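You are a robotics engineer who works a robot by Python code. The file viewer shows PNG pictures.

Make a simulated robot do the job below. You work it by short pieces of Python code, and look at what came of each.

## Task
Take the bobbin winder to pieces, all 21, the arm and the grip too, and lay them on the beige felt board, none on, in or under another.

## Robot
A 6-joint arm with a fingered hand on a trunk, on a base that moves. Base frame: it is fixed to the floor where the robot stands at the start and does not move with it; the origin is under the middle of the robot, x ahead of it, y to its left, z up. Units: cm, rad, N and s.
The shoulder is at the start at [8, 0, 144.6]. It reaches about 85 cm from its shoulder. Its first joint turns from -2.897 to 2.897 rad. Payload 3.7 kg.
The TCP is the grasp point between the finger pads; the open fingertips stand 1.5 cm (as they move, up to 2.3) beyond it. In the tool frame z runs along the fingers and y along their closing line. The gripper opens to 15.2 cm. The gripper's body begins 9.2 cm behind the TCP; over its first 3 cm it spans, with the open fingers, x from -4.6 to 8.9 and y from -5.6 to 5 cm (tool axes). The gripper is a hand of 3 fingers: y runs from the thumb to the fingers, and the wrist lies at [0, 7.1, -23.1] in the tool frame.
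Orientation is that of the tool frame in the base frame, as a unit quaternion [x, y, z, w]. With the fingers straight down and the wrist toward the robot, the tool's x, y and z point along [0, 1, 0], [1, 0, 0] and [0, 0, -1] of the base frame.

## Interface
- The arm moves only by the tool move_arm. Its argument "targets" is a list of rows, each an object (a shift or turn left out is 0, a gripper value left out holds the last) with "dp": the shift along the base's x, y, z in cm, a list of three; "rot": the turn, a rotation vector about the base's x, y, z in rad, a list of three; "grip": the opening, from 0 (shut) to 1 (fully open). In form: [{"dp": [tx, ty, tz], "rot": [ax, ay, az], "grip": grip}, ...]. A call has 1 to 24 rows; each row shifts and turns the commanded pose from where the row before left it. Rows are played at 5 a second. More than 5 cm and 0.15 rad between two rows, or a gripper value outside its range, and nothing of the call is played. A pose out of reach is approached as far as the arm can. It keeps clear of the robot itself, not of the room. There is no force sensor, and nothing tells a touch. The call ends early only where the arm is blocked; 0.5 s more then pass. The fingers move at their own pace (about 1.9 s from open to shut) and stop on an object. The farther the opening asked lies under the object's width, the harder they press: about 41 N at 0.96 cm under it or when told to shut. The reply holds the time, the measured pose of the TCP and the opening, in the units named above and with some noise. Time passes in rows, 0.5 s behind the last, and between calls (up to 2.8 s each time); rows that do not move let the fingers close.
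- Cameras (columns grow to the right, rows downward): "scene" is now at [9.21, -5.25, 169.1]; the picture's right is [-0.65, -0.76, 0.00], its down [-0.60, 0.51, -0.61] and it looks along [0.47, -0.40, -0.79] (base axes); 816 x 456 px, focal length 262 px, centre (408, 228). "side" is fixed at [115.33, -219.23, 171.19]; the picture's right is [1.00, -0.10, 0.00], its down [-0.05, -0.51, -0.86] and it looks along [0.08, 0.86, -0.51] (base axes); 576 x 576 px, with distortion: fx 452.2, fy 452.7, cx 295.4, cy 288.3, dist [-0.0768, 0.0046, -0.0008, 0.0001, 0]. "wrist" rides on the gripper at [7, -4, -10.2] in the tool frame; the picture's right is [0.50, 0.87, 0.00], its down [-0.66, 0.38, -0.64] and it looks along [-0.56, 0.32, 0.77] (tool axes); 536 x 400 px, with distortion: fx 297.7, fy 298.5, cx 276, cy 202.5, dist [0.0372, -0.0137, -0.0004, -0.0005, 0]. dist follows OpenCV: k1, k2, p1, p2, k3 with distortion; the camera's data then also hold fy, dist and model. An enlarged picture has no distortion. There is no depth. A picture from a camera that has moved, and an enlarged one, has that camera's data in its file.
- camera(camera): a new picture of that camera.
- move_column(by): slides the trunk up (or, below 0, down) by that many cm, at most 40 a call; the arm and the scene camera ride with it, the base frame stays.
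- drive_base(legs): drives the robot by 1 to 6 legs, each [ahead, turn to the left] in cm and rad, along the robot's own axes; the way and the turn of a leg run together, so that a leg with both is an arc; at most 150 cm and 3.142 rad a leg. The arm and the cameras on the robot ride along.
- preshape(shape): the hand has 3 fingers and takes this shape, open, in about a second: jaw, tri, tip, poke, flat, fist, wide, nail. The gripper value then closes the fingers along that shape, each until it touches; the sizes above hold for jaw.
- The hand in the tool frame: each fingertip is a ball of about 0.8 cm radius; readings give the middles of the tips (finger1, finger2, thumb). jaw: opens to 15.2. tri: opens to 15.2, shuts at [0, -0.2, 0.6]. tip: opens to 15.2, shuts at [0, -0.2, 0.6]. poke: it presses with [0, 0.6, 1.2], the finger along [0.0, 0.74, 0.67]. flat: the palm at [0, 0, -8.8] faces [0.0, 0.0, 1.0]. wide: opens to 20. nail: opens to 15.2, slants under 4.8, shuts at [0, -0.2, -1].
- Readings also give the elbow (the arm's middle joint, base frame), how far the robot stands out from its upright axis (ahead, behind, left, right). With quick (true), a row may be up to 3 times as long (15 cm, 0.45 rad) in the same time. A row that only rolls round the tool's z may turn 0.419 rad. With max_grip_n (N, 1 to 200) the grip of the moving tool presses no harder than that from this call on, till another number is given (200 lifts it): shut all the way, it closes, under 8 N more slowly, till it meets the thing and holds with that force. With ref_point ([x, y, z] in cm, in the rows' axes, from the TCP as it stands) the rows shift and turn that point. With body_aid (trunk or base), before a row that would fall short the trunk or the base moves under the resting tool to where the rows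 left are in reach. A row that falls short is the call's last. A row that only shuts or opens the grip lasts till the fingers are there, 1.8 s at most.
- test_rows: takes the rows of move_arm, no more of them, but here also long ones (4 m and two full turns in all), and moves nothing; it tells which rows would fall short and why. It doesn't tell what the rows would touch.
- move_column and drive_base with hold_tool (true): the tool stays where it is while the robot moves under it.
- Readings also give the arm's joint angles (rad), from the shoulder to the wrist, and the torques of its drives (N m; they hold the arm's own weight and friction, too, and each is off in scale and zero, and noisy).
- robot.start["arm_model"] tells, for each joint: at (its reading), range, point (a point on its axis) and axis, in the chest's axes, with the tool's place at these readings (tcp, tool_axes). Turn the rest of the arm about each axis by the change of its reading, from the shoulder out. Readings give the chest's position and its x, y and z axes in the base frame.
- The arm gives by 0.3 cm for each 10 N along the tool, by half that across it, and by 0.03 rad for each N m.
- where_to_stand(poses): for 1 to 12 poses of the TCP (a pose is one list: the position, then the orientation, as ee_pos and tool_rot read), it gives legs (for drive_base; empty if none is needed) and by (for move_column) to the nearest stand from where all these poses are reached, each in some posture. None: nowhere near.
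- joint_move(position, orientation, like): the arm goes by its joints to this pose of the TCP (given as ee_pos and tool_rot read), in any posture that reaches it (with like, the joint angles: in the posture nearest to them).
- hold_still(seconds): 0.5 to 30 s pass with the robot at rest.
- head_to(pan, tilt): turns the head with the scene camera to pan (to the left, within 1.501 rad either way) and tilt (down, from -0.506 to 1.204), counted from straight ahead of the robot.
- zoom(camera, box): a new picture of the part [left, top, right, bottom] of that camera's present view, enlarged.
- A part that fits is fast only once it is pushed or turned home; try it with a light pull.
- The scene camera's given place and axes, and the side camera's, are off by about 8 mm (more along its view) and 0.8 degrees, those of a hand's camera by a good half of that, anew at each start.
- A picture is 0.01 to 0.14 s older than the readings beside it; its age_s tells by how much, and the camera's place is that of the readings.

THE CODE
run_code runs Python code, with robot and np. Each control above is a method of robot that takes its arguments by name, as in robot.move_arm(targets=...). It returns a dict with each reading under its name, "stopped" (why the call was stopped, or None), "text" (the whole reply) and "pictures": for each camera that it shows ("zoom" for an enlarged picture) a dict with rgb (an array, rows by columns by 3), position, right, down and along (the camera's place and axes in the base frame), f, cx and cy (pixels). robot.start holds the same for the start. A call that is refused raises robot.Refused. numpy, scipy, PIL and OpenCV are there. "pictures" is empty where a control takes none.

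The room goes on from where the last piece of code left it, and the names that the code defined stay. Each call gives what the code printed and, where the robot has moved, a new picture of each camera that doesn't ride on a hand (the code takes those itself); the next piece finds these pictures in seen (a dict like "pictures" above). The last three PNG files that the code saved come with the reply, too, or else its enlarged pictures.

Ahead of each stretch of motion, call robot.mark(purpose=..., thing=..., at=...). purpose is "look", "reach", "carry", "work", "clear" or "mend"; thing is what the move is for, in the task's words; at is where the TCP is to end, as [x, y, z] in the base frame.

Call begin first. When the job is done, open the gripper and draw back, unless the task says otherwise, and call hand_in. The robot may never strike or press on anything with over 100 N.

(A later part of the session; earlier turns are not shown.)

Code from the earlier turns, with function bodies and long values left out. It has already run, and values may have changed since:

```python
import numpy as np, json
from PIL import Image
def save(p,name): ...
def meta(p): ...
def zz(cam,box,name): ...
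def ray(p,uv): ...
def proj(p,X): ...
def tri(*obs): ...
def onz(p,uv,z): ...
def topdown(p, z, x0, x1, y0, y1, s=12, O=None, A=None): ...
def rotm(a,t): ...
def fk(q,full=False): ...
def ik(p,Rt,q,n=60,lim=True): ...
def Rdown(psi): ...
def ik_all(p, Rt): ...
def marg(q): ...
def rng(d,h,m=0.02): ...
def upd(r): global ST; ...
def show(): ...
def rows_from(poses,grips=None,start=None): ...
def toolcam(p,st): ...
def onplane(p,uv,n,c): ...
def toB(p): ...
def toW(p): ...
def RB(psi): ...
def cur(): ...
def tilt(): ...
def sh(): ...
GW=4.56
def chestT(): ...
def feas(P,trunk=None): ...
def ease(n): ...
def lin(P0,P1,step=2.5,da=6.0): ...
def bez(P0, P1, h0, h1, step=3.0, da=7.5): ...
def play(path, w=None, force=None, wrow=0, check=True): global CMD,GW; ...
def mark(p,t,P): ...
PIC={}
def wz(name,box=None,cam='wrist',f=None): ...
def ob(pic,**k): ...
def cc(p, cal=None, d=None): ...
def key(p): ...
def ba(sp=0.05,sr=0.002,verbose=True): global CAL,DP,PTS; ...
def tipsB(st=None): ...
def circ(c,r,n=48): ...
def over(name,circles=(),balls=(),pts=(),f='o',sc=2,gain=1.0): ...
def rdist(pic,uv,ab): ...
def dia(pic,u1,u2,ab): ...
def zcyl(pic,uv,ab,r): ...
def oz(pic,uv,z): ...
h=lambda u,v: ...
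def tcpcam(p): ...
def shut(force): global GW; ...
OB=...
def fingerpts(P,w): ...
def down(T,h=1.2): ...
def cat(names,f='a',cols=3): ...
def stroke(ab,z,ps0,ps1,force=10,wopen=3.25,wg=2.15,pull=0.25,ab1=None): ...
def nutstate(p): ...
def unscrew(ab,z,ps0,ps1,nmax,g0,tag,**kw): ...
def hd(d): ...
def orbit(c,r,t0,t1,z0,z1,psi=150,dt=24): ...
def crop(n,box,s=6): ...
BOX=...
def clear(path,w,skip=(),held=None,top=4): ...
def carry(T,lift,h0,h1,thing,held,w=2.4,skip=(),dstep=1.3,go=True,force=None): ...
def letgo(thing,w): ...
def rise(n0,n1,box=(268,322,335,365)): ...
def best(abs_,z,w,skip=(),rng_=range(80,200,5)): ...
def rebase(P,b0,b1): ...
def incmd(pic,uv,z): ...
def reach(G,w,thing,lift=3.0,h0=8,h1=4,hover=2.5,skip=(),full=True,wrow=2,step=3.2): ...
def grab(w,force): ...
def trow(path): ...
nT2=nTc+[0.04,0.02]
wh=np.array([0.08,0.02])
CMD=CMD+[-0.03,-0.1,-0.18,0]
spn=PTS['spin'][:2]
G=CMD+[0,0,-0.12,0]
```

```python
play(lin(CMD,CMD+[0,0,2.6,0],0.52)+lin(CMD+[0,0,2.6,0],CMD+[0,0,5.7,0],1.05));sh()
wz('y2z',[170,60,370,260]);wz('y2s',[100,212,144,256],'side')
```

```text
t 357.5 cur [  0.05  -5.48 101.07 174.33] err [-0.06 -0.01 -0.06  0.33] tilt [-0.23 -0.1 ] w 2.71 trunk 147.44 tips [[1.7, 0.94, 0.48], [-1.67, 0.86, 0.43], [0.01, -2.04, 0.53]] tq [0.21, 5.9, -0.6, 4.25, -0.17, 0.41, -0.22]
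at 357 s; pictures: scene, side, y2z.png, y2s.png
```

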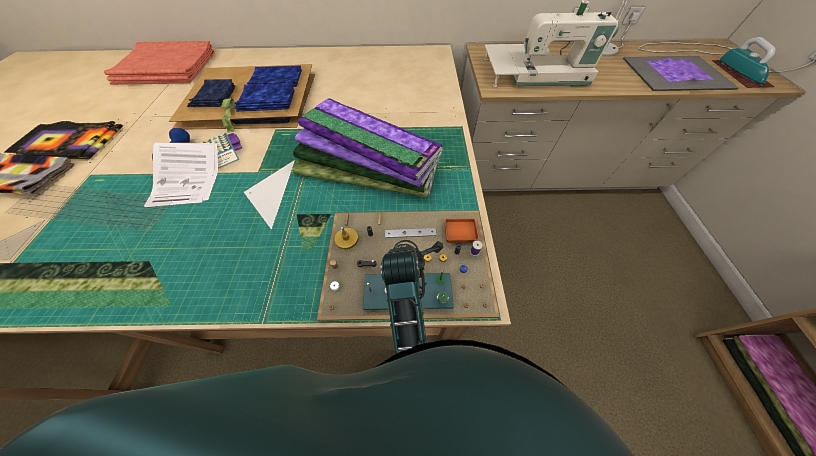

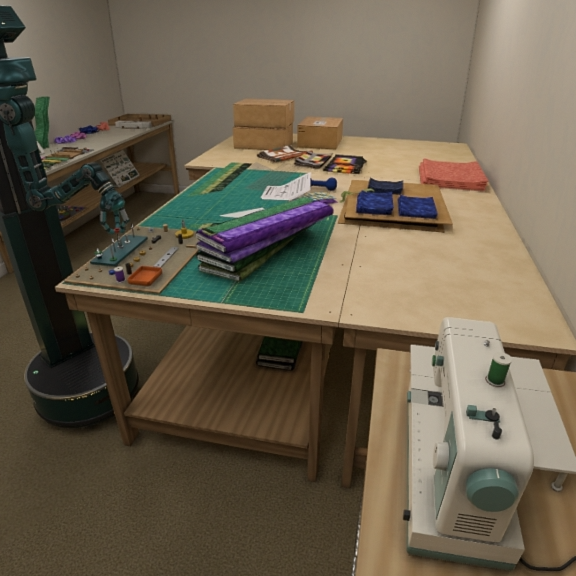

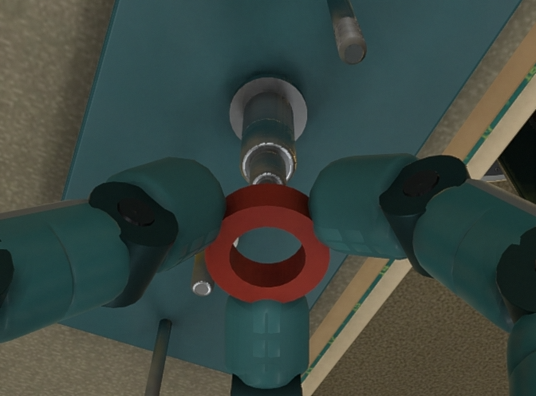

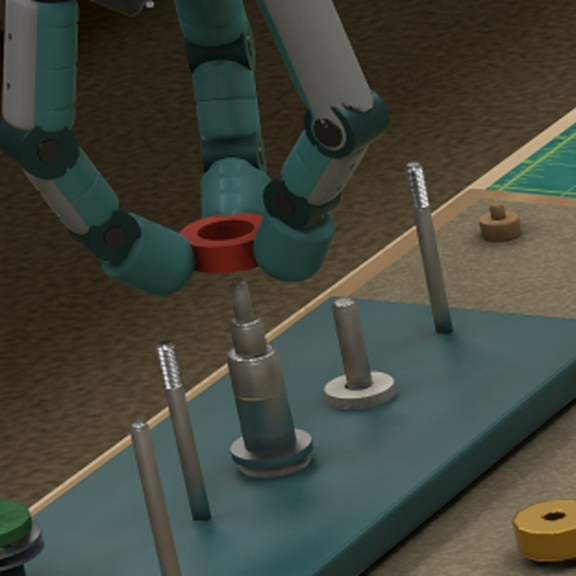

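```python
del OB['tyre'];OB['flange']=(0.11,-5.47,1.3,93.6)
carry([-2.5,12.7,92.66,140],0,5,13,'tyre',(1.5,1.2),w=2.7)
letgo('tyre',4.0);OB['tyre']=(-2.5,12.7,1.45,92.2)
best([tuple(spn)],96.5,2.9,skip=('spin','flange'));best([(7,-30),(6.5,-29.8)],94.6,2.9)
reach(np.r_[spn,96.5,128],2.9,'spindle',lift=3.0,h0=12,h1=4,hover=4.6,skip=('spin','flange'),wrow=3)
wz('v0z',[170,80,370,300]);print(tcpcam(PIC['v0z']))
```

```text
carry [('p2', 1.06), ('plate', 1.55), ('bobbin', 1.92), ('studL', 2.05)] 12 0.15
t 360.4 cur [ -2.44  12.65  92.64 140.05] err [ 0.06 -0.05 -0.02  0.05] tilt [-0.38 -0.25] w 2.68 trunk 147.45 tips [[1.7, 0.94, 0.48], [-1.55, 1.04, 0.48], [0.01, -2.04, 0.53]] tq [-0.2, 8.37, -0.71, 3.94, -0.52, 0.04, -0.12]
0.10674343065571218 -5.473274307041117 [(('studR', 1.16), 125), (('pinW', 1.06), 130), (('pinW', 1.05), 170)]
7 -30 [(('p4', 1.99), 120), (('p4', 1.96), 115), (('cap', 1.86), 125)]
6.5 -29.8 [(('p4', 1.74), 105), (('p4', 1.72), 120), (('p4', 1.71), 110)]
reach [('spin', 2.05), ('studR', 2.1), ('studL', 2.33), ('tyre', 2.36)] [('pinW', 1.16), ('studR', 1.36), ('plate', 2.3), ('wash1', 2.83)] 0.05
t 365.2 cur [  0.01  -5.38  96.47 128.15] err [-0.1   0.1  -0.03  0.15] tilt [-0.3  -0.16] w 2.71 trunk 147.44 tips [[1.91, 1.08, 0.62], [-1.9, 1.09, 0.56], [0.03, -2.34, 0.72]] tq [0.2, 5.8, -0.65, 4.26, -0.57, 0.3, -0.13]
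[  0.17  -5.52  96.46 128.05]
at 365 s; pictures: scene, side, v0z.png
```

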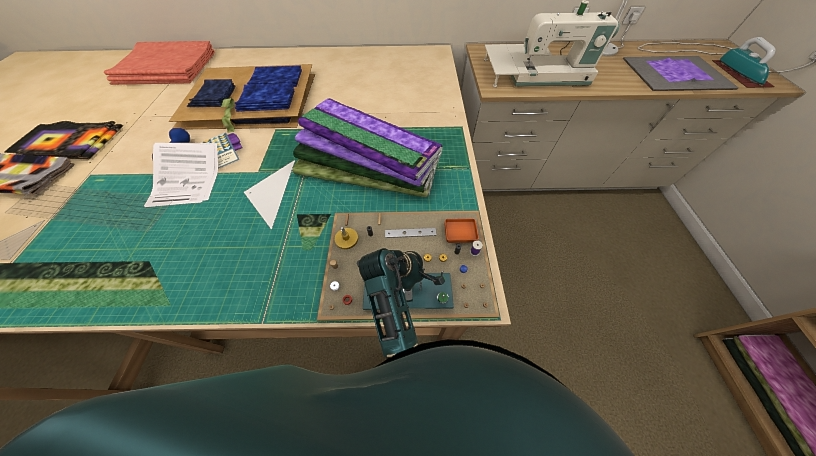

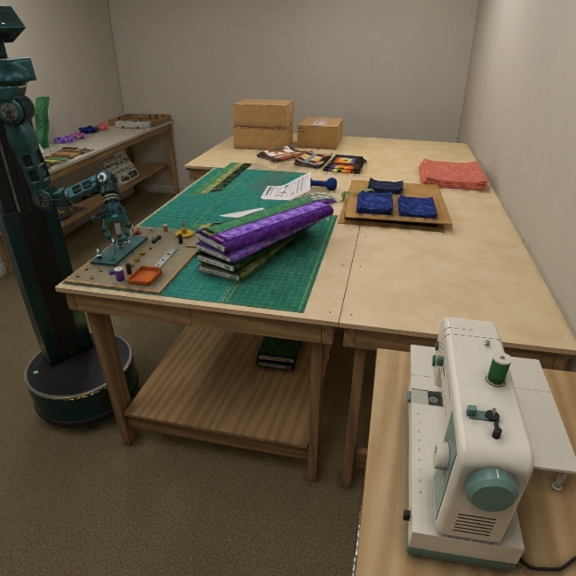

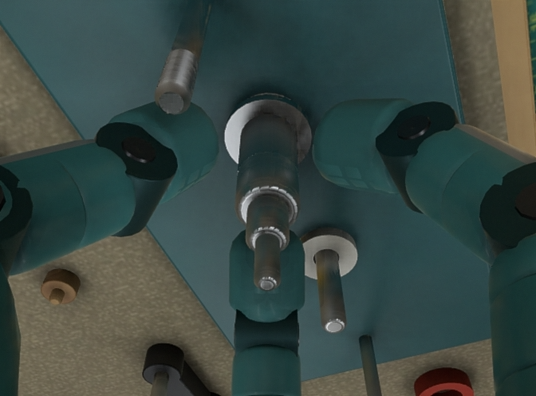

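```python
grab(0.95,10)
mark('work','spindle',CMD+[0,0,4.5,0])
play([CMD+[0,0,0.4,0]]+lin(CMD+[0,0,0.4,0],CMD+[0,0,4.4,0],0.8));sh()
wz('v1z',[170,60,370,280]);wz('v1s',[100,212,144,256],'side')
```

```text
t 366.3 cur [  0.01  -5.39  96.48 128.15] err [-0.1   0.09 -0.02  0.15] tilt [-0.3  -0.16] w 1.26 trunk 147.44 tips [[1.21, 0.67, 0.64], [-1.14, 0.64, 0.61], [-0.04, -1.4, 0.62]] tq [0.29, 6.55, -0.59, 4.37, -0.58, 0.24, -0.18]
t 367.9 cur [  0.09  -5.44 100.85 128.15] err [-0.02  0.04 -0.05  0.15] tilt [-0.2  -0.11] w 1.19 trunk 147.44 tips [[1.21, 0.67, 0.64], [-1.14, 0.64, 0.61], [0.03, -1.31, 0.54]] tq [0.13, 7.12, -0.61, 4.2, -0.55, 0.22, -0.22]
at 368 s; pictures: scene, side, v1z.png, v1s.png
```

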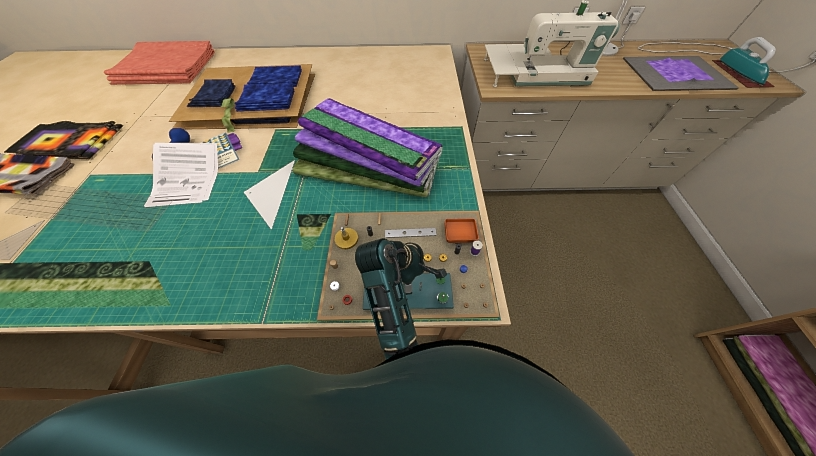

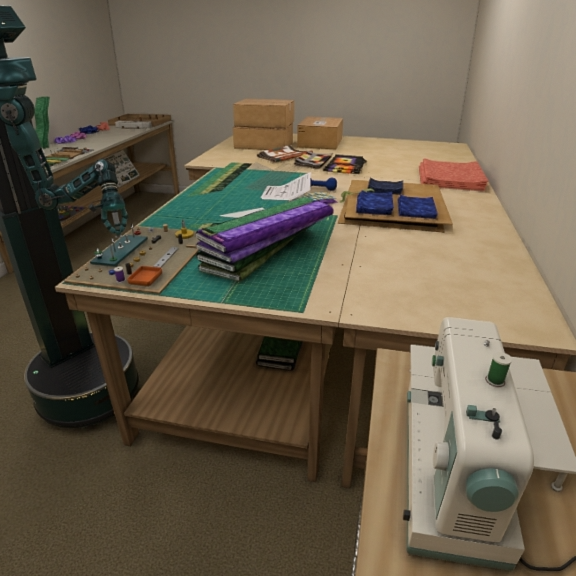

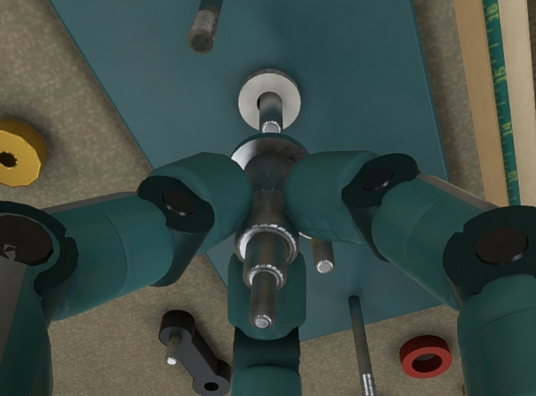

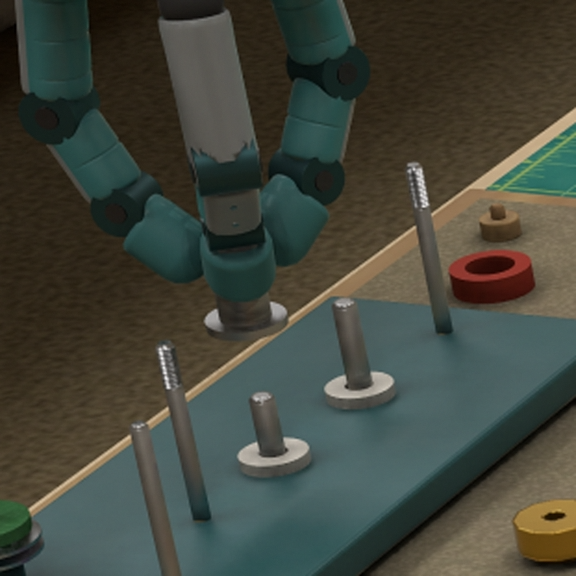

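```python
print(dia('v1s',(204,322),(288,314),spn),[zcyl('v1s',u,spn,1.28) for u in[(247,329),(248,338)]],zcyl('v1s',(262,399),spn,0.3),[zcyl('v1s',u,spn,1.13) for u in[(274,466),(275,476)]])
for k in('spin','spinB','flange'):del OB[k]
OB['pinS']=(0.11,-5.47,0.4,95.2);OB['wash2']=(0.11,-5.47,1.15,93.15);OB['pinW']=(0.1,0,0.4,96.3);OB['wash1']=(0.1,0,1.15,93.15)
carry([7,-29.8,94.62,120],2.0,4,11,'spindle',(1.3,3.35),w=1.3)
wz('v2z',[170,60,370,280]);wz('v2s',[90,245,134,289],'side')
```

```text
dia 2.54 off -0.02 z 97.92 [98.06, 97.75] 95.2 [93.18, 92.83]
carry [('studR', 1.72), ('pin', 1.97), ('cap', 2.21), ('p4', 2.36)] 16 0.15
t 371.5 cur [  7.01 -29.68  94.39 120.14] err [ 0.01  0.12 -0.23  0.14] tilt [-0.62 -0.02] w 1.24 trunk 147.44 tips [[1.21, 0.67, 0.64], [-1.15, 0.65, 0.5], [0.03, -1.31, 0.54]] tq [0.1, 10.02, -0.73, 4.65, -0.45, 0.49, -0.14]
at 372 s; pictures: scene, side, v2z.png, v2s.png
```

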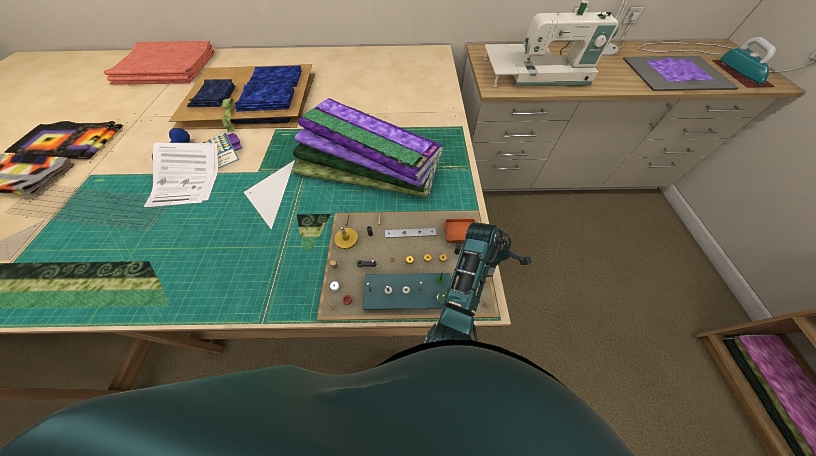

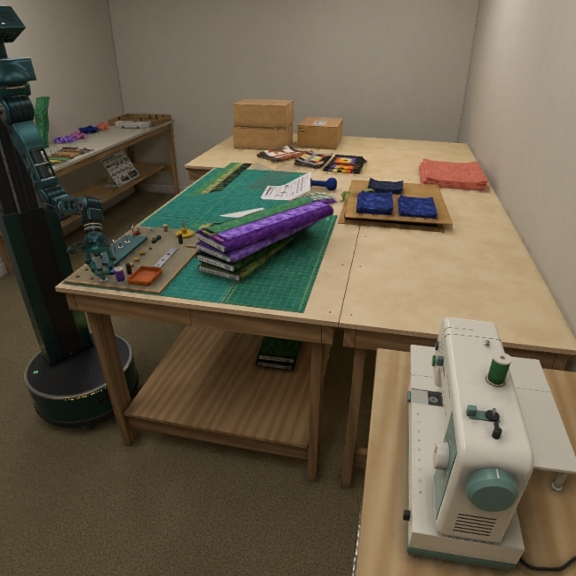

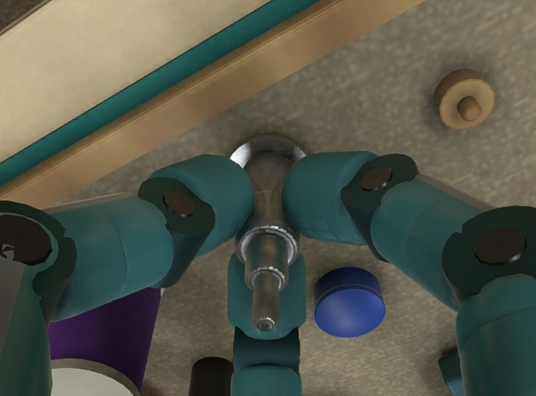

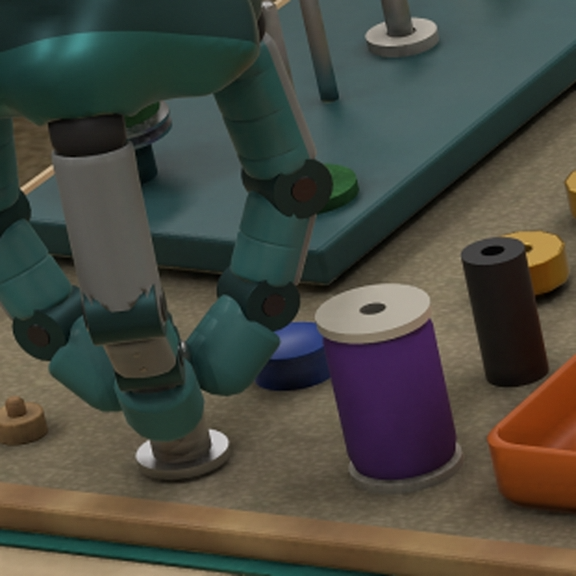

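```python
letgo('spindle',3.0);OB.update(spindle=(7,-29.75,0.8,95.0),spindle2=(7,-29.75,0.3,97.4))
H=np.r_[nT2,102.0,130]
up=[CMD+[0,0,1.8,0],CMD+[0,0,4.7,0]];path=up+bez(up[-1],H,3,1.0,3.0);print(clear(path,3.0),min(feas(P) for P in path))
mark('reach','green tension felt',np.r_[nT2,96,130]);play(path);sh()
r=upd(robot.preshape(shape='nail'));sh()
play([CMD.copy()],w=4.2,force=5);sh()
wz('k0');wz('k0z',[170,60,370,260]);wz('k0s',[78,215,122,259],'side')
```

```text
[('spindle', 0.87), ('spindle2', 1.16), ('pin', 2.63), ('spool', 2.65)] 0.31862299993928334
t 375.1 cur [ -2.9  -16.12 102.08 129.77] err [ 0.15  0.05  0.08 -0.23] tilt [-0.4  -0.22] w 3.0 trunk 147.44 tips [[2.03, 1.17, 0.66], [-2.0, 1.23, 0.62], [-0.05, -2.25, 0.64]] tq [0.71, 5.62, -0.58, 3.82, -0.29, 0.3, -0.23]
t 376.0 cur [ -3.12 -16.12 101.87 129.77] err [-0.07  0.06 -0.13 -0.23] tilt [-0.26 -0.01] w 14.46 trunk 147.44 tips [[7.16, 4.23, 0.82], [-7.14, 4.18, 0.84], [-0.03, -8.43, 0.6]] tq [0.17, 5.36, -0.68, 4.05, -0.38, 0.42, -0.18]
t 378.8 cur [ -3.12 -16.12 101.87 129.77] err [-0.07  0.06 -0.13 -0.23] tilt [-0.26 -0.01] w 3.94 trunk 147.44 tips [[2.21, 1.31, -1.1], [-2.25, 1.35, -1.2], [0.08, -3.15, -0.76]] tq [0.31, 5.17, -0.68, 4.0, -0.38, 0.41, -0.18]
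at 379 s; pictures: scene, side, k0.png, k0z.png, k0s.png
```

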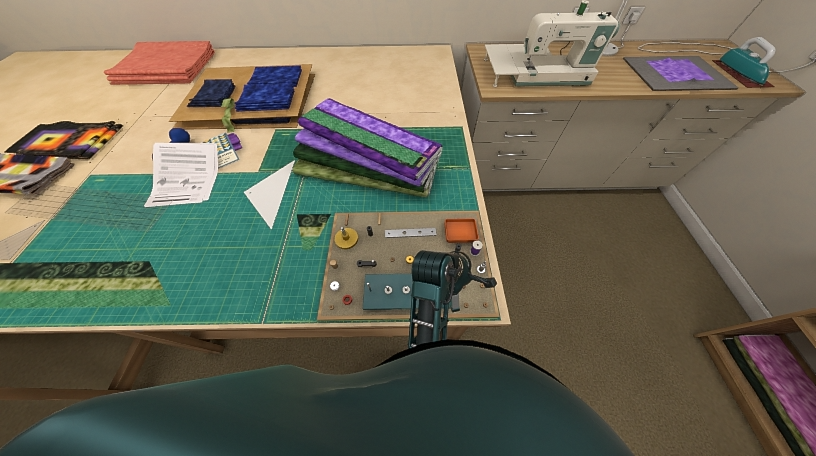

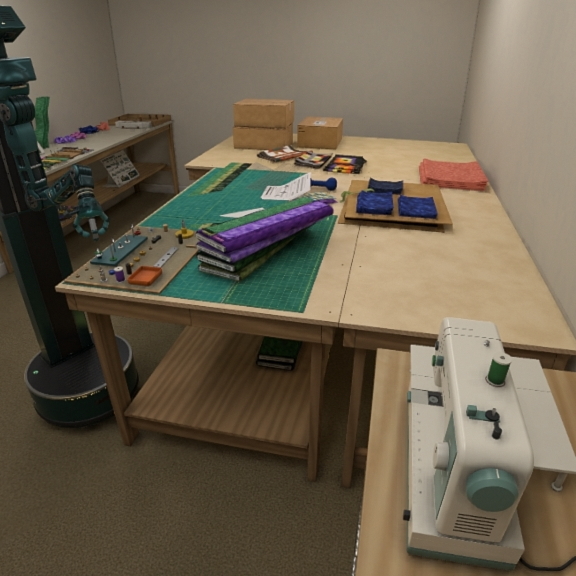

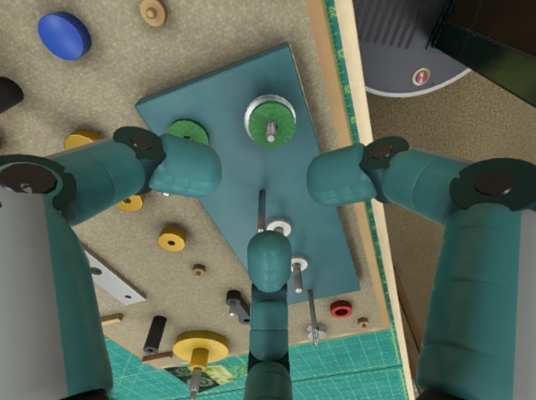

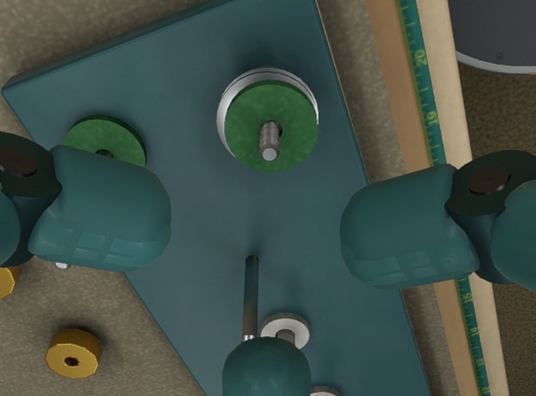

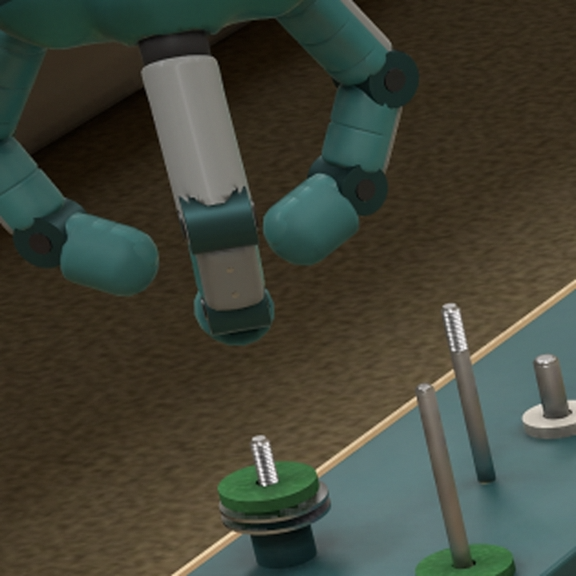

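```python
NAIL=True
fingerpts_jaw=fingerpts
def fingerpts(P,w):
    if not NAIL:return fingerpts_jaw(P,w)
    out=[]
    for da,dr,dz in((60,0,0),(180,0.45,-0.35),(-60,0,0)):
        r0=w/2+0.6+dr;ch=np.array([[r0,1.15+dz,0.8],[r0+1.3,1.4+dz,1.0],[r0+2.5,1.8+dz,0.95],[r0+3.8-0.1*w,4.9,1.15],[3.5,9.2,1.1]])
        S=np.concatenate([np.linspace(ch[i],ch[i+1],4) for i in range(4)])
        t=np.radians(P[3]+da);out.append(np.stack([P[0]+S[:,0]*np.cos(t),P[1]+S[:,0]*np.sin(t),P[2]+S[:,1],S[:,2]],1))
    t=np.radians(P[3]+120);out.append([[P[0]+8.3*np.cos(t),P[1]+8.3*np.sin(t),P[2]+10.8,2.2]])
    return np.concatenate(out)
nT3=incmd('k0z',(270,155),96.92);pd=np.array([3.15,-16.23])
print(dia('k0s',(218,492),(318,482),nT3[:2]),[zcyl('k0s',u,nT3[:2],r) for u,r in[((268,501),1.45),((269,513),1.45),((275,517),1.62),((275,521),1.62),((276,527),1.62),((276,531),1.62)]])
print(incmd('k0',(188.5,137),93.22))
best([tuple(pd)],92.4,4.1,skip=('pad','pin','plate'),rng_=range(90,170,4))
best([(16.2,-15),(16,-9.8),(16,-4.3),(16,1),(14.7,6),(2.7,12.2),(-1.5,-26.45),(13,12),(26,-8)],90.9,4.2)
Image.fromarray(np.hstack([crop('k0s',(205,425,345,545),5),crop('u0s',(205,225,365,385),4)[:600]])).save('a.png')
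```

```text
seen [ -3.12 -16.16  96.92] in cmd [ -3.09 -16.13  96.86]
dia 2.88 off 0.12 z 95.30 [95.45, 95.04, 94.96, 94.83, 94.62, 94.49]
seen [  3.01 -16.42  93.22] in cmd [  3.04 -16.38  93.16]
[  3.04 -16.38  93.16]
3.15 -16.23 [(('tens', 0.87), 154), (('tens', 0.5), 150), (('tens', 0.44), 90)]
16.2 -15 [(('tray', -0.53), 130), (('tray', -0.78), 125), (('nutT', -0.79), 135)]
16 -9.8 [(('bridge', 0.22), 120), (('nutL', 0.11), 115), (('bridge', -0.09), 125)]
16 -4.3 [(('bridge', 0.34), 115), (('bridge', 0.22), 120), (('bridge', 0.15), 110)]
16 1 [(('arm2', 0.41), 95), (('spacerL', 0.24), 100), (('bridge', 0.22), 120)]
14.7 6 [(('arm2', 0.86), 160), (('spacerL', 0.76), 165), (('arm2', 0.48), 155)]
2.7 12.2 [(('bobbin', -0.55), 135), (('plate', -0.61), 175), (('tyre', -0.74), 130)]
-1.5 -26.45 [(('p5', -0.6), 90), (('p3', -0.62), 120), (('p4', -0.79), 125)]
13 12 [(('wheel', -0.37), 125), (('arm', -0.58), 130), (('wheel', -0.77), 120)]
26 -8 []
at 379 s; pictures: a.png
```

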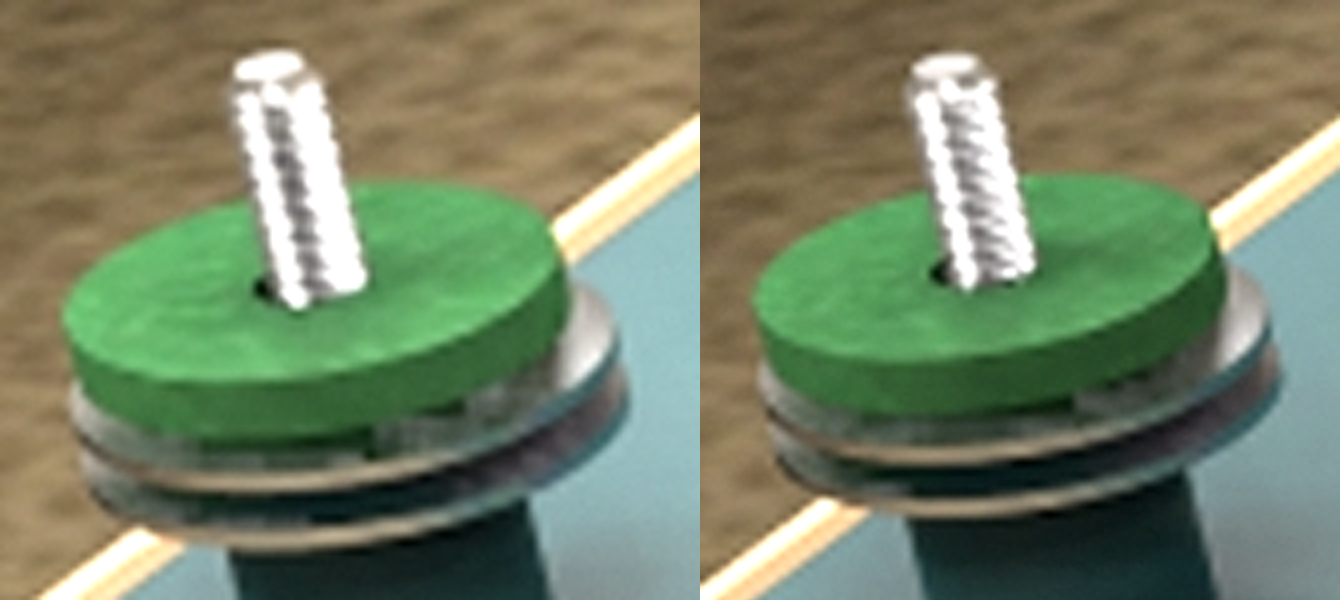

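```python
def gapall(F,ob,box):
    g=99;who=None
    for n,o in list(ob.items())+list(box.items()):
        if len(o)==4:D=np.hypot(F[...,0]-o[0],F[...,1]-o[1])-o[2]
        else:D=np.hypot(np.maximum(0,np.maximum(o[0]-F[...,0],F[...,0]-o[1])),np.maximum(0,np.maximum(o[2]-F[...,1],F[...,1]-o[3])))
        g=np.minimum(g,(np.hypot(np.maximum(D,0),np.maximum(F[...,2]-o[-1],0))-F[...,3]).min(-1))
    return g
def spotmap(rad,w,z,ob,amax=27.5):
    aa,bb=np.meshgrid(np.arange(-5,amax,0.5),np.arange(-30.5,18.6,0.5),indexing='ij');C=np.stack([aa.ravel(),bb.ravel()],1)
    gp=gapall(np.c_[C,np.full(len(C),91.0),np.full(len(C),rad)][:,None,:],ob,BOX);C=C[gp>1.0];out=[]
    c,M=chestT();shb=toB(c+M@[8,0,0])[:2]
    for ps in range(85,200,5):
        F=fingerpts(np.array([0,0,z,ps]),w)[None]+np.c_[C,np.zeros((len(C),2))][:,None,:]
        g=gapall(F,ob,BOX);rel=ps-np.degrees(np.arctan2(C[:,1]-shb[1],C[:,0]-shb[0]))
        g[(rel>168)|(rel<90)]=-9;out.append(g)
    out=np.array(out);k=out.argmax(0);return C,out.max(0),85+5*k
def peaks(rad,w,z,ob,n=10):
    C,g,ps=spotmap(rad,w,z,ob);res=[]
    for i in np.argsort(-g):
        if all(np.linalg.norm(C[i]-r[0])>3.5 for r in res):res.append((C[i],g[i],ps[i]))
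        if len(res)>=n:break
    for c,g_,p in res:print(c,round(g_,2),p,'feas',round(feas(np.r_[c,z,p]),2),round(feas(np.r_[c,z,p],143),2))
peaks(1.6,4.2,91.0,OB);print();peaks(1.15,3.2,91.0,OB)
```

```text
[11.5 14.5] 1.84 125 feas 0.58 0.41
[13.  3.] 1.43 140 feas 0.74 0.6
[ 6.  15.5] 1.34 155 feas 0.68 0.54
[16.5  4. ] 1.22 180 feas 0.23 0.19
[13.5 -4. ] 1.11 115 feas 0.57 0.44
[26.5  8. ] 0.72 160 feas -9 -9
[15.5  0.5] 0.71 105 feas 0.53 0.37
[ 27. -17.] 0.61 135 feas -9 -9
[14.  -9.5] 0.58 125 feas 0.74 0.6
[14.  9.] 0.52 185 feas 0.26 0.21

[11.5 14. ] 1.77 125 feas 0.57 0.41
[13.   2.5] 1.47 130 feas 0.65 0.51
[ 6.  15.5] 1.27 155 feas 0.68 0.54
[16.5  4. ] 1.23 180 feas 0.23 0.19
[13. -4.] 1.13 110 feas 0.52 0.38
[ -1.5 -28. ] 0.86 90 feas 0.57 0.44
[16.   0.5] 0.85 105 feas 0.55 0.38
[25.5  7.5] 0.8 165 feas -9 -9
[ 27.  -17.5] 0.7 130 feas -9 -9
[ 1.5 13.5] 0.63 185 feas 0.51 0.45
at 379 s; pictures: none, as the robot has not moved
```

```python
PZ=92.87
ps=153;G=np.r_[np.array([3.1,-16.28])+0.25*hd(ps),PZ+0.35,ps]
H=np.r_[G[:2],99.3,ps];path=bez(CMD,H,0.3,2.2,2.0)+lin(H,G+[0,0,0.6,0],1.6)+[G]
print(clear(path,4.0,skip=('pad',)),min(feas(P) for P in path))
mark('reach','green spool pad',G);play(path);sh();print(tipsB())
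wz('k1z',[170,100,370,300]);wz('k1s',[96,238,132,274],'side');print(tcpcam(PIC['k1z']))
```

```text
[('plate', 0.42), ('tens', 0.63), ('studR', 1.07), ('pin', 1.59)] 0.13862544728503234
t 381.1 cur [  2.82 -16.04  93.22 152.97] err [-0.06  0.12  0.   -0.03] tilt [-0.34 -0.13] w 4.16 trunk 147.44 tips [[2.47, 1.56, -0.92], [-2.5, 1.48, -1.01], [-0.05, -2.94, -1.05]] tq [0.48, 6.27, -0.7, 4.57, -0.25, 0.58, -0.15]
[[  0.32 -17.53  94.16]
 [  2.65 -13.14  94.22]
 [  5.47 -17.33  94.26]]
[  2.92 -16.24  93.31 153.12]
at 381 s; pictures: scene, side, k1z.png, k1s.png
```

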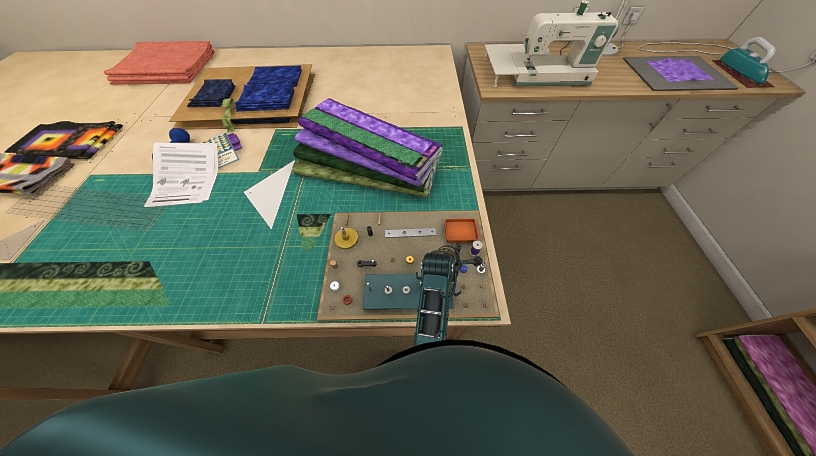

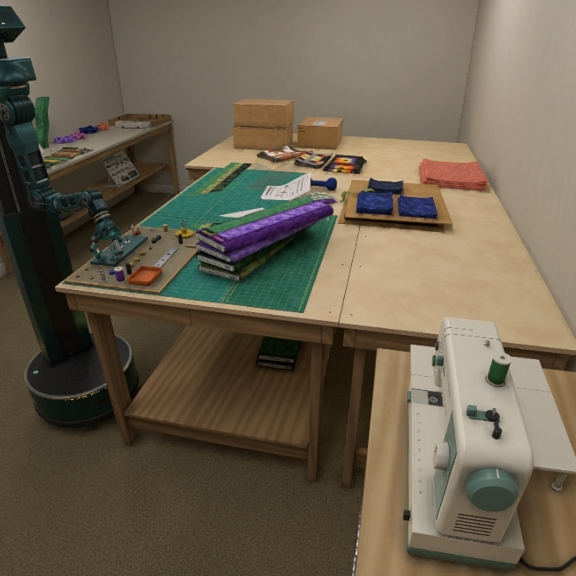

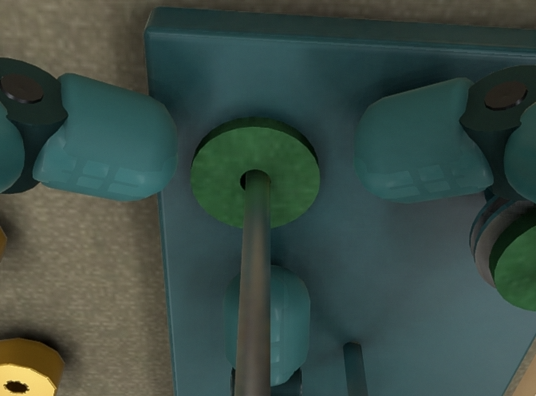

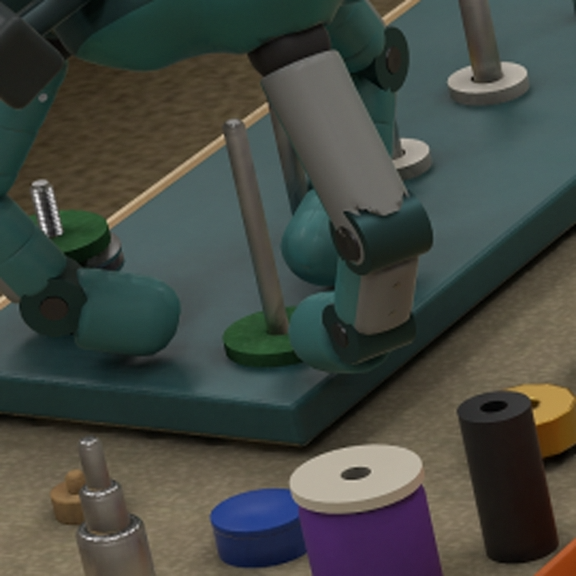

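```python
def fingerpts(P,w):
    if not NAIL:return fingerpts_jaw(P,w)
    out=[];r0=w/2+0.8;ch=np.array([[r0,1.0,0.8],[r0+1.3,1.25,1.0],[r0+2.4,1.6,0.95],[r0+3.7-0.1*w,4.9,1.15],[3.5,9.2,1.1]])
    S=np.concatenate([np.linspace(ch[i],ch[i+1],4) for i in range(4)])
    for da in(60,180,-60):
        t=np.radians(P[3]+da);out.append(np.stack([P[0]+S[:,0]*np.cos(t),P[1]+S[:,0]*np.sin(t),P[2]+S[:,1],S[:,2]],1))
    t=np.radians(P[3]+120);out.append([[P[0]+8.3*np.cos(t),P[1]+8.3*np.sin(t),P[2]+10.8,2.2]])
    return np.concatenate(out)
r_=incmd('k1z',(256,177),93.22)
G=np.r_[r_[:2],92.5,ps]
play([G+[0,0,0.3,0],G]);sh();print(tipsB())
wz('k2z',[170,100,370,300]);wz('k2s',[96,238,132,274],'side');print(tcpcam(PIC['k2z']))
```

```text
seen [  3.18 -16.42  93.22] in cmd [  3.14 -16.35  93.13]
t 381.9 cur [  3.2  -16.25  92.56 152.97] err [ 0.06  0.1   0.06 -0.03] tilt [-0.18 -0.15] w 4.14 trunk 147.45 tips [[2.47, 1.56, -0.92], [-2.5, 1.48, -1.01], [-0.05, -2.94, -1.05]] tq [-0.26, 5.99, -0.79, 3.57, -0.3, 0.42, -0.13]
[[  0.69 -17.74  93.49]
 [  3.02 -13.35  93.56]
 [  5.84 -17.54  93.61]]
[  3.32 -16.46  92.72 153.  ]
at 382 s; pictures: scene, side, k2z.png, k2s.png
```

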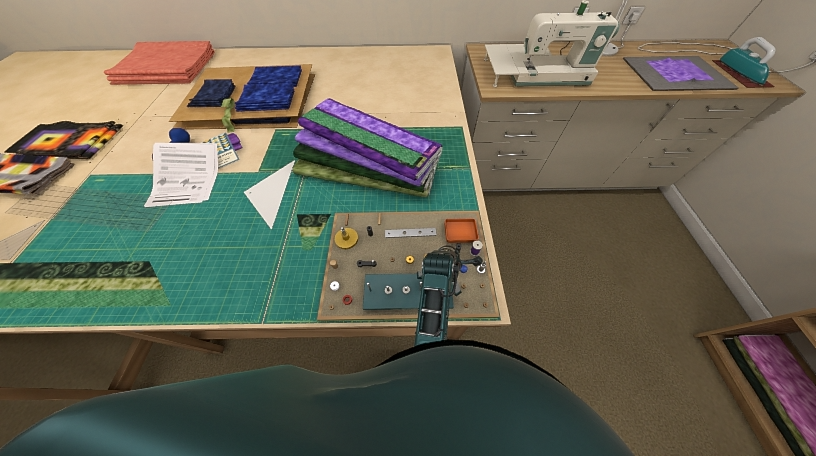

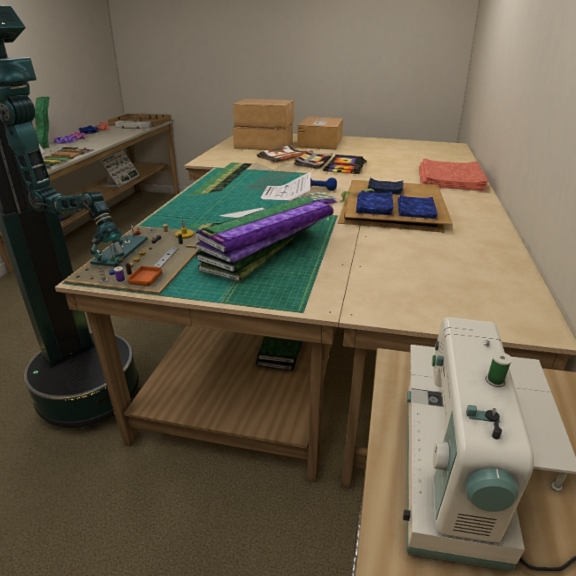

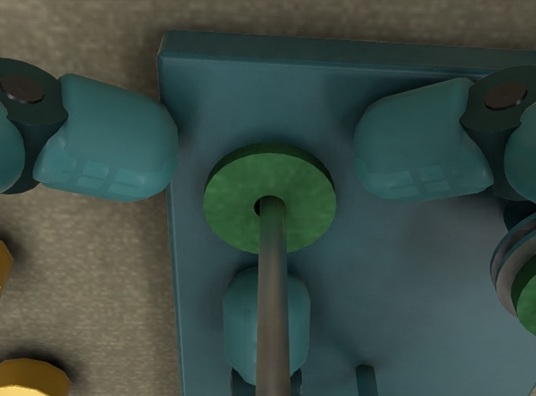

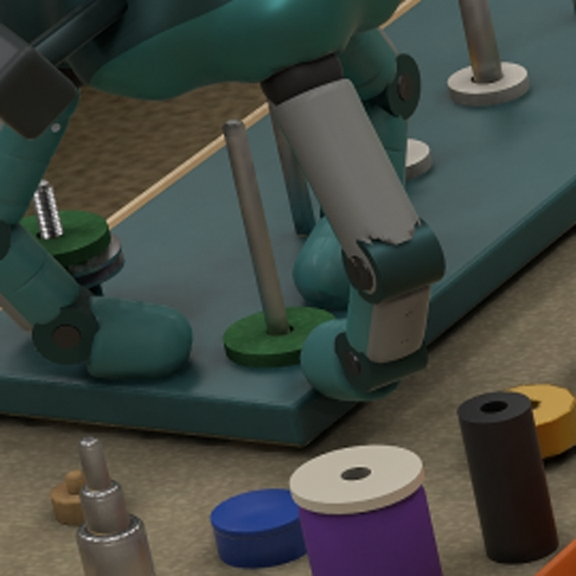

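```python
G=G+[-0.05,0,-0.08,0]
play([G]);shut(5);sh();print(tipsB())
wz('k3z',[170,100,370,300])
mark('work','green spool pad',CMD+[0,0,8,0])
play([CMD+[0,0,0.8,0]]);sh()
wz('k4z',[170,100,370,300]);wz('k4s',[96,238,132,274],'side')
```

```text
t 383.1 cur [  3.16 -16.25  92.57 152.97] err [ 0.07  0.1   0.15 -0.03] tilt [-0.12 -0.4 ] w 3.16 trunk 147.45 tips [[2.03, 1.05, -0.93], [-2.03, 1.23, -1.04], [0.02, -2.32, -1.07]] tq [0.2, 4.64, -0.7, 3.22, -0.16, -0.01, -0.22]
[[  1.3  -17.58  93.51]
 [  2.99 -13.88  93.59]
 [  5.22 -17.32  93.64]]
t 383.8 cur [  2.99 -16.49  93.15 152.97] err [-0.1  -0.14 -0.07 -0.03] tilt [-0.18 -0.15] w 2.19 trunk 147.44 tips [[1.46, 0.77, -1.12], [-1.6, 0.84, -1.09], [0.0, -1.82, -1.06]] tq [0.35, 6.94, -0.66, 4.52, -0.24, 0.46, -0.2]
at 385 s; pictures: scene, side, k3z.png, k4z.png, k4s.png
```

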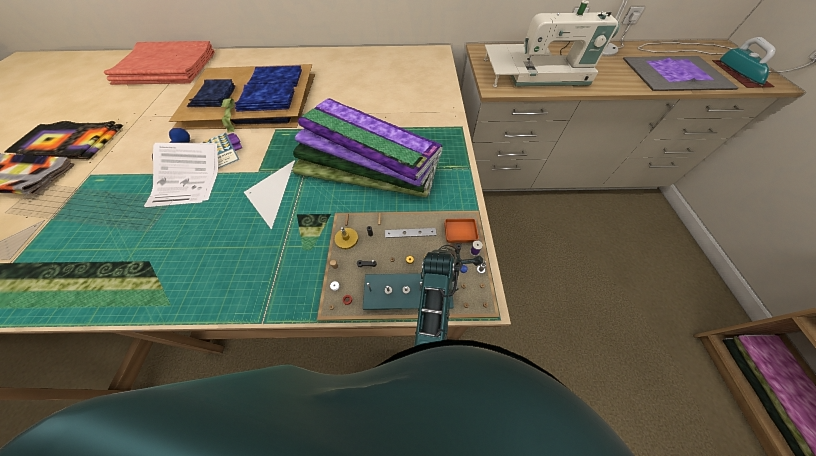

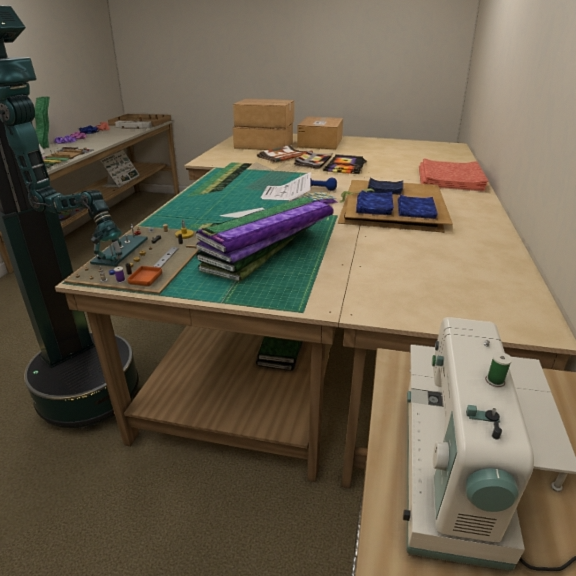

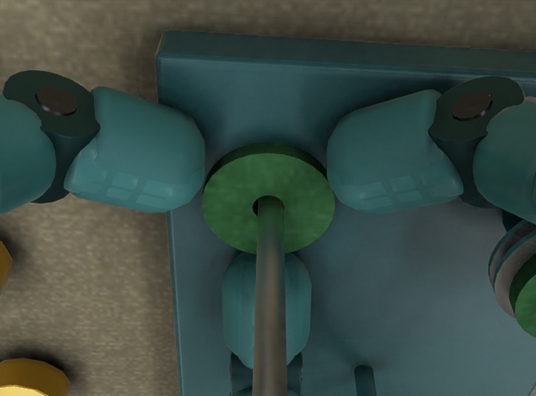

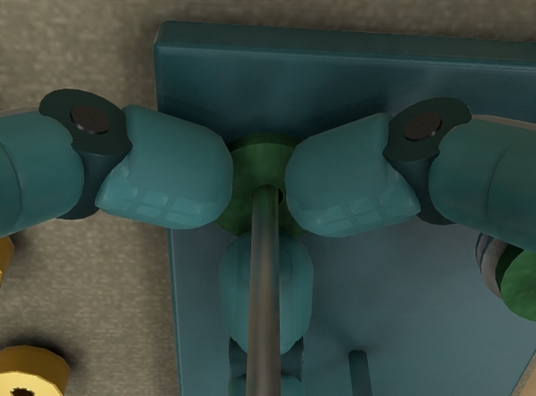

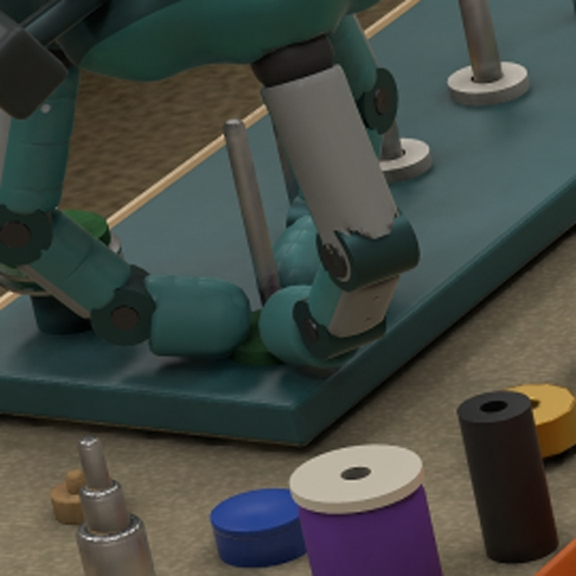

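```python
mark('mend','green spool pad',G)
play([CMD.copy()],w=4.1,force=10);sh()
G=G+[0.02,0.03,0.05,0]
play([G+[0,0,0.25,0],G]);sh()
def nailshut(force=5,n=4):
    global GW
    GW=0;upd(robot.move_arm(targets=[dict(grip=0.0)]+[dict(dp=[0,0,0])]*n,max_grip_n=force));sh()
nailshut();print(tipsB())
wz('k5z',[170,100,370,300]);wz('k5s',[96,238,132,274],'side')
```

```text
t 385.6 cur [  3.1  -16.37  93.11 152.97] err [ 0.01 -0.03 -0.11 -0.03] tilt [-0.18 -0.15] w 4.04 trunk 147.44 tips [[2.43, 1.32, -0.96], [-2.46, 1.55, -1.01], [0.02, -2.88, -1.07]] tq [0.37, 6.53, -0.63, 4.64, -0.23, 0.48, -0.19]
t 386.2 cur [  3.1  -16.37  92.5  153.07] err [-0.01 -0.06  0.03  0.07] tilt [-0.12 -0.4 ] w 4.09 trunk 147.45 tips [[2.43, 1.32, -0.96], [-2.51, 1.45, -0.98], [0.02, -2.88, -1.07]] tq [0.26, 5.74, -0.7, 3.35, -0.16, 0.49, -0.12]
t 387.7 cur [  3.12 -16.37  92.51 152.97] err [ 0.01 -0.05  0.04 -0.03] tilt [-0.1  -0.24] w 2.44 trunk 147.44 tips [[1.71, 0.99, -1.1], [-1.93, 1.11, -1.0], [0.04, -1.84, -1.13]] tq [0.29, 5.36, -0.62, 3.54, -0.1, 0.41, -0.15]
[[  1.46 -17.44  93.62]
 [  3.01 -14.14  93.5 ]
 [  4.74 -17.24  93.64]]
at 388 s; pictures: scene, side, k5z.png, k5s.png
```

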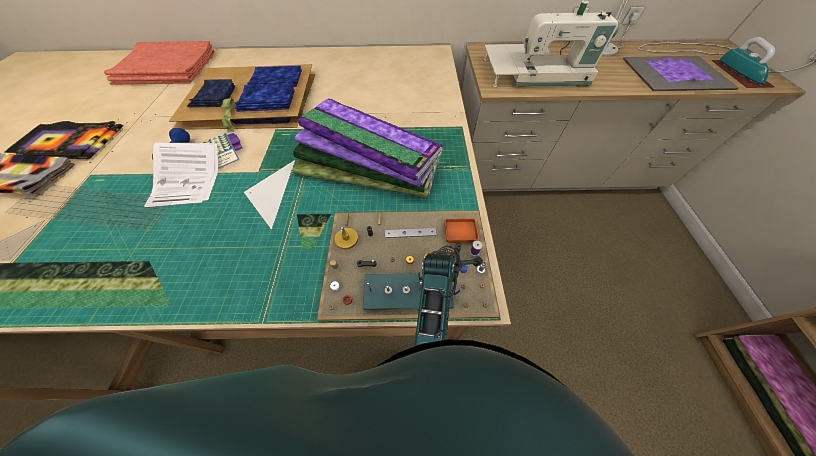

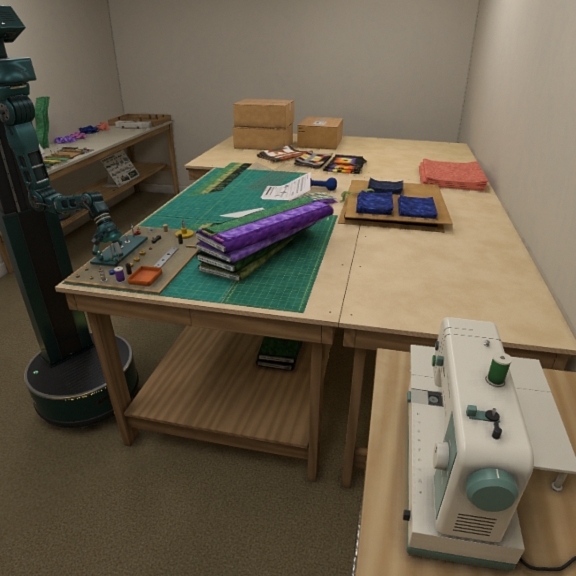

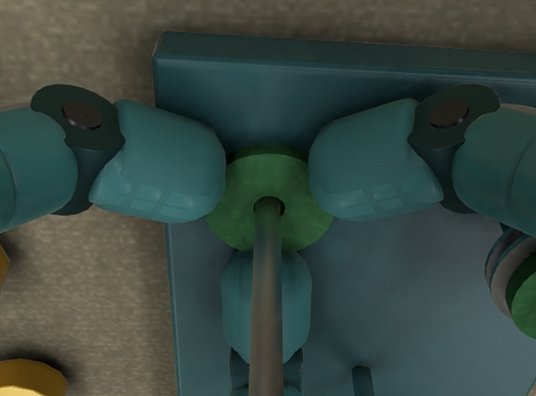

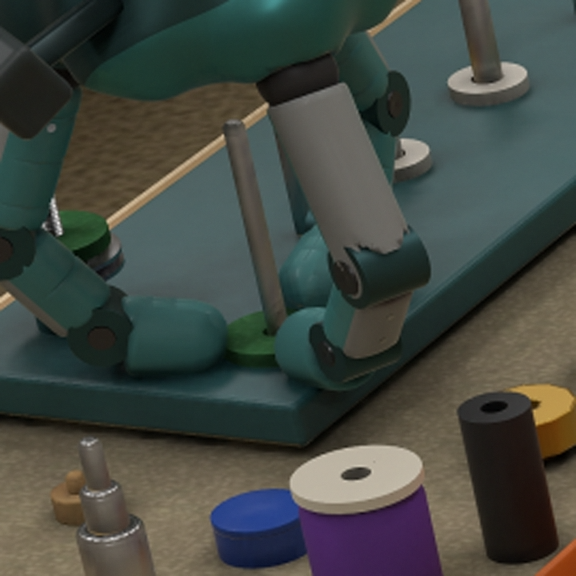

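```python
mark('work','green spool pad',CMD+[0,0,8,0])
play([CMD+[0,0,0.8,0]]);sh()
wz('k6z',[170,100,370,300]);wz('k6s',[96,238,132,274],'side')
```

```text
t 388.2 cur [  3.2  -16.25  93.09 152.97] err [ 0.09  0.07 -0.18 -0.03] tilt [-0.18 -0.15] w 2.34 trunk 147.44 tips [[1.58, 0.9, -0.97], [-1.79, 0.96, -0.95], [0.04, -1.84, -1.13]] tq [0.42, 6.96, -0.64, 4.37, -0.24, 0.43, -0.19]
at 388 s; pictures: scene, side, k6z.png, k6s.png
```

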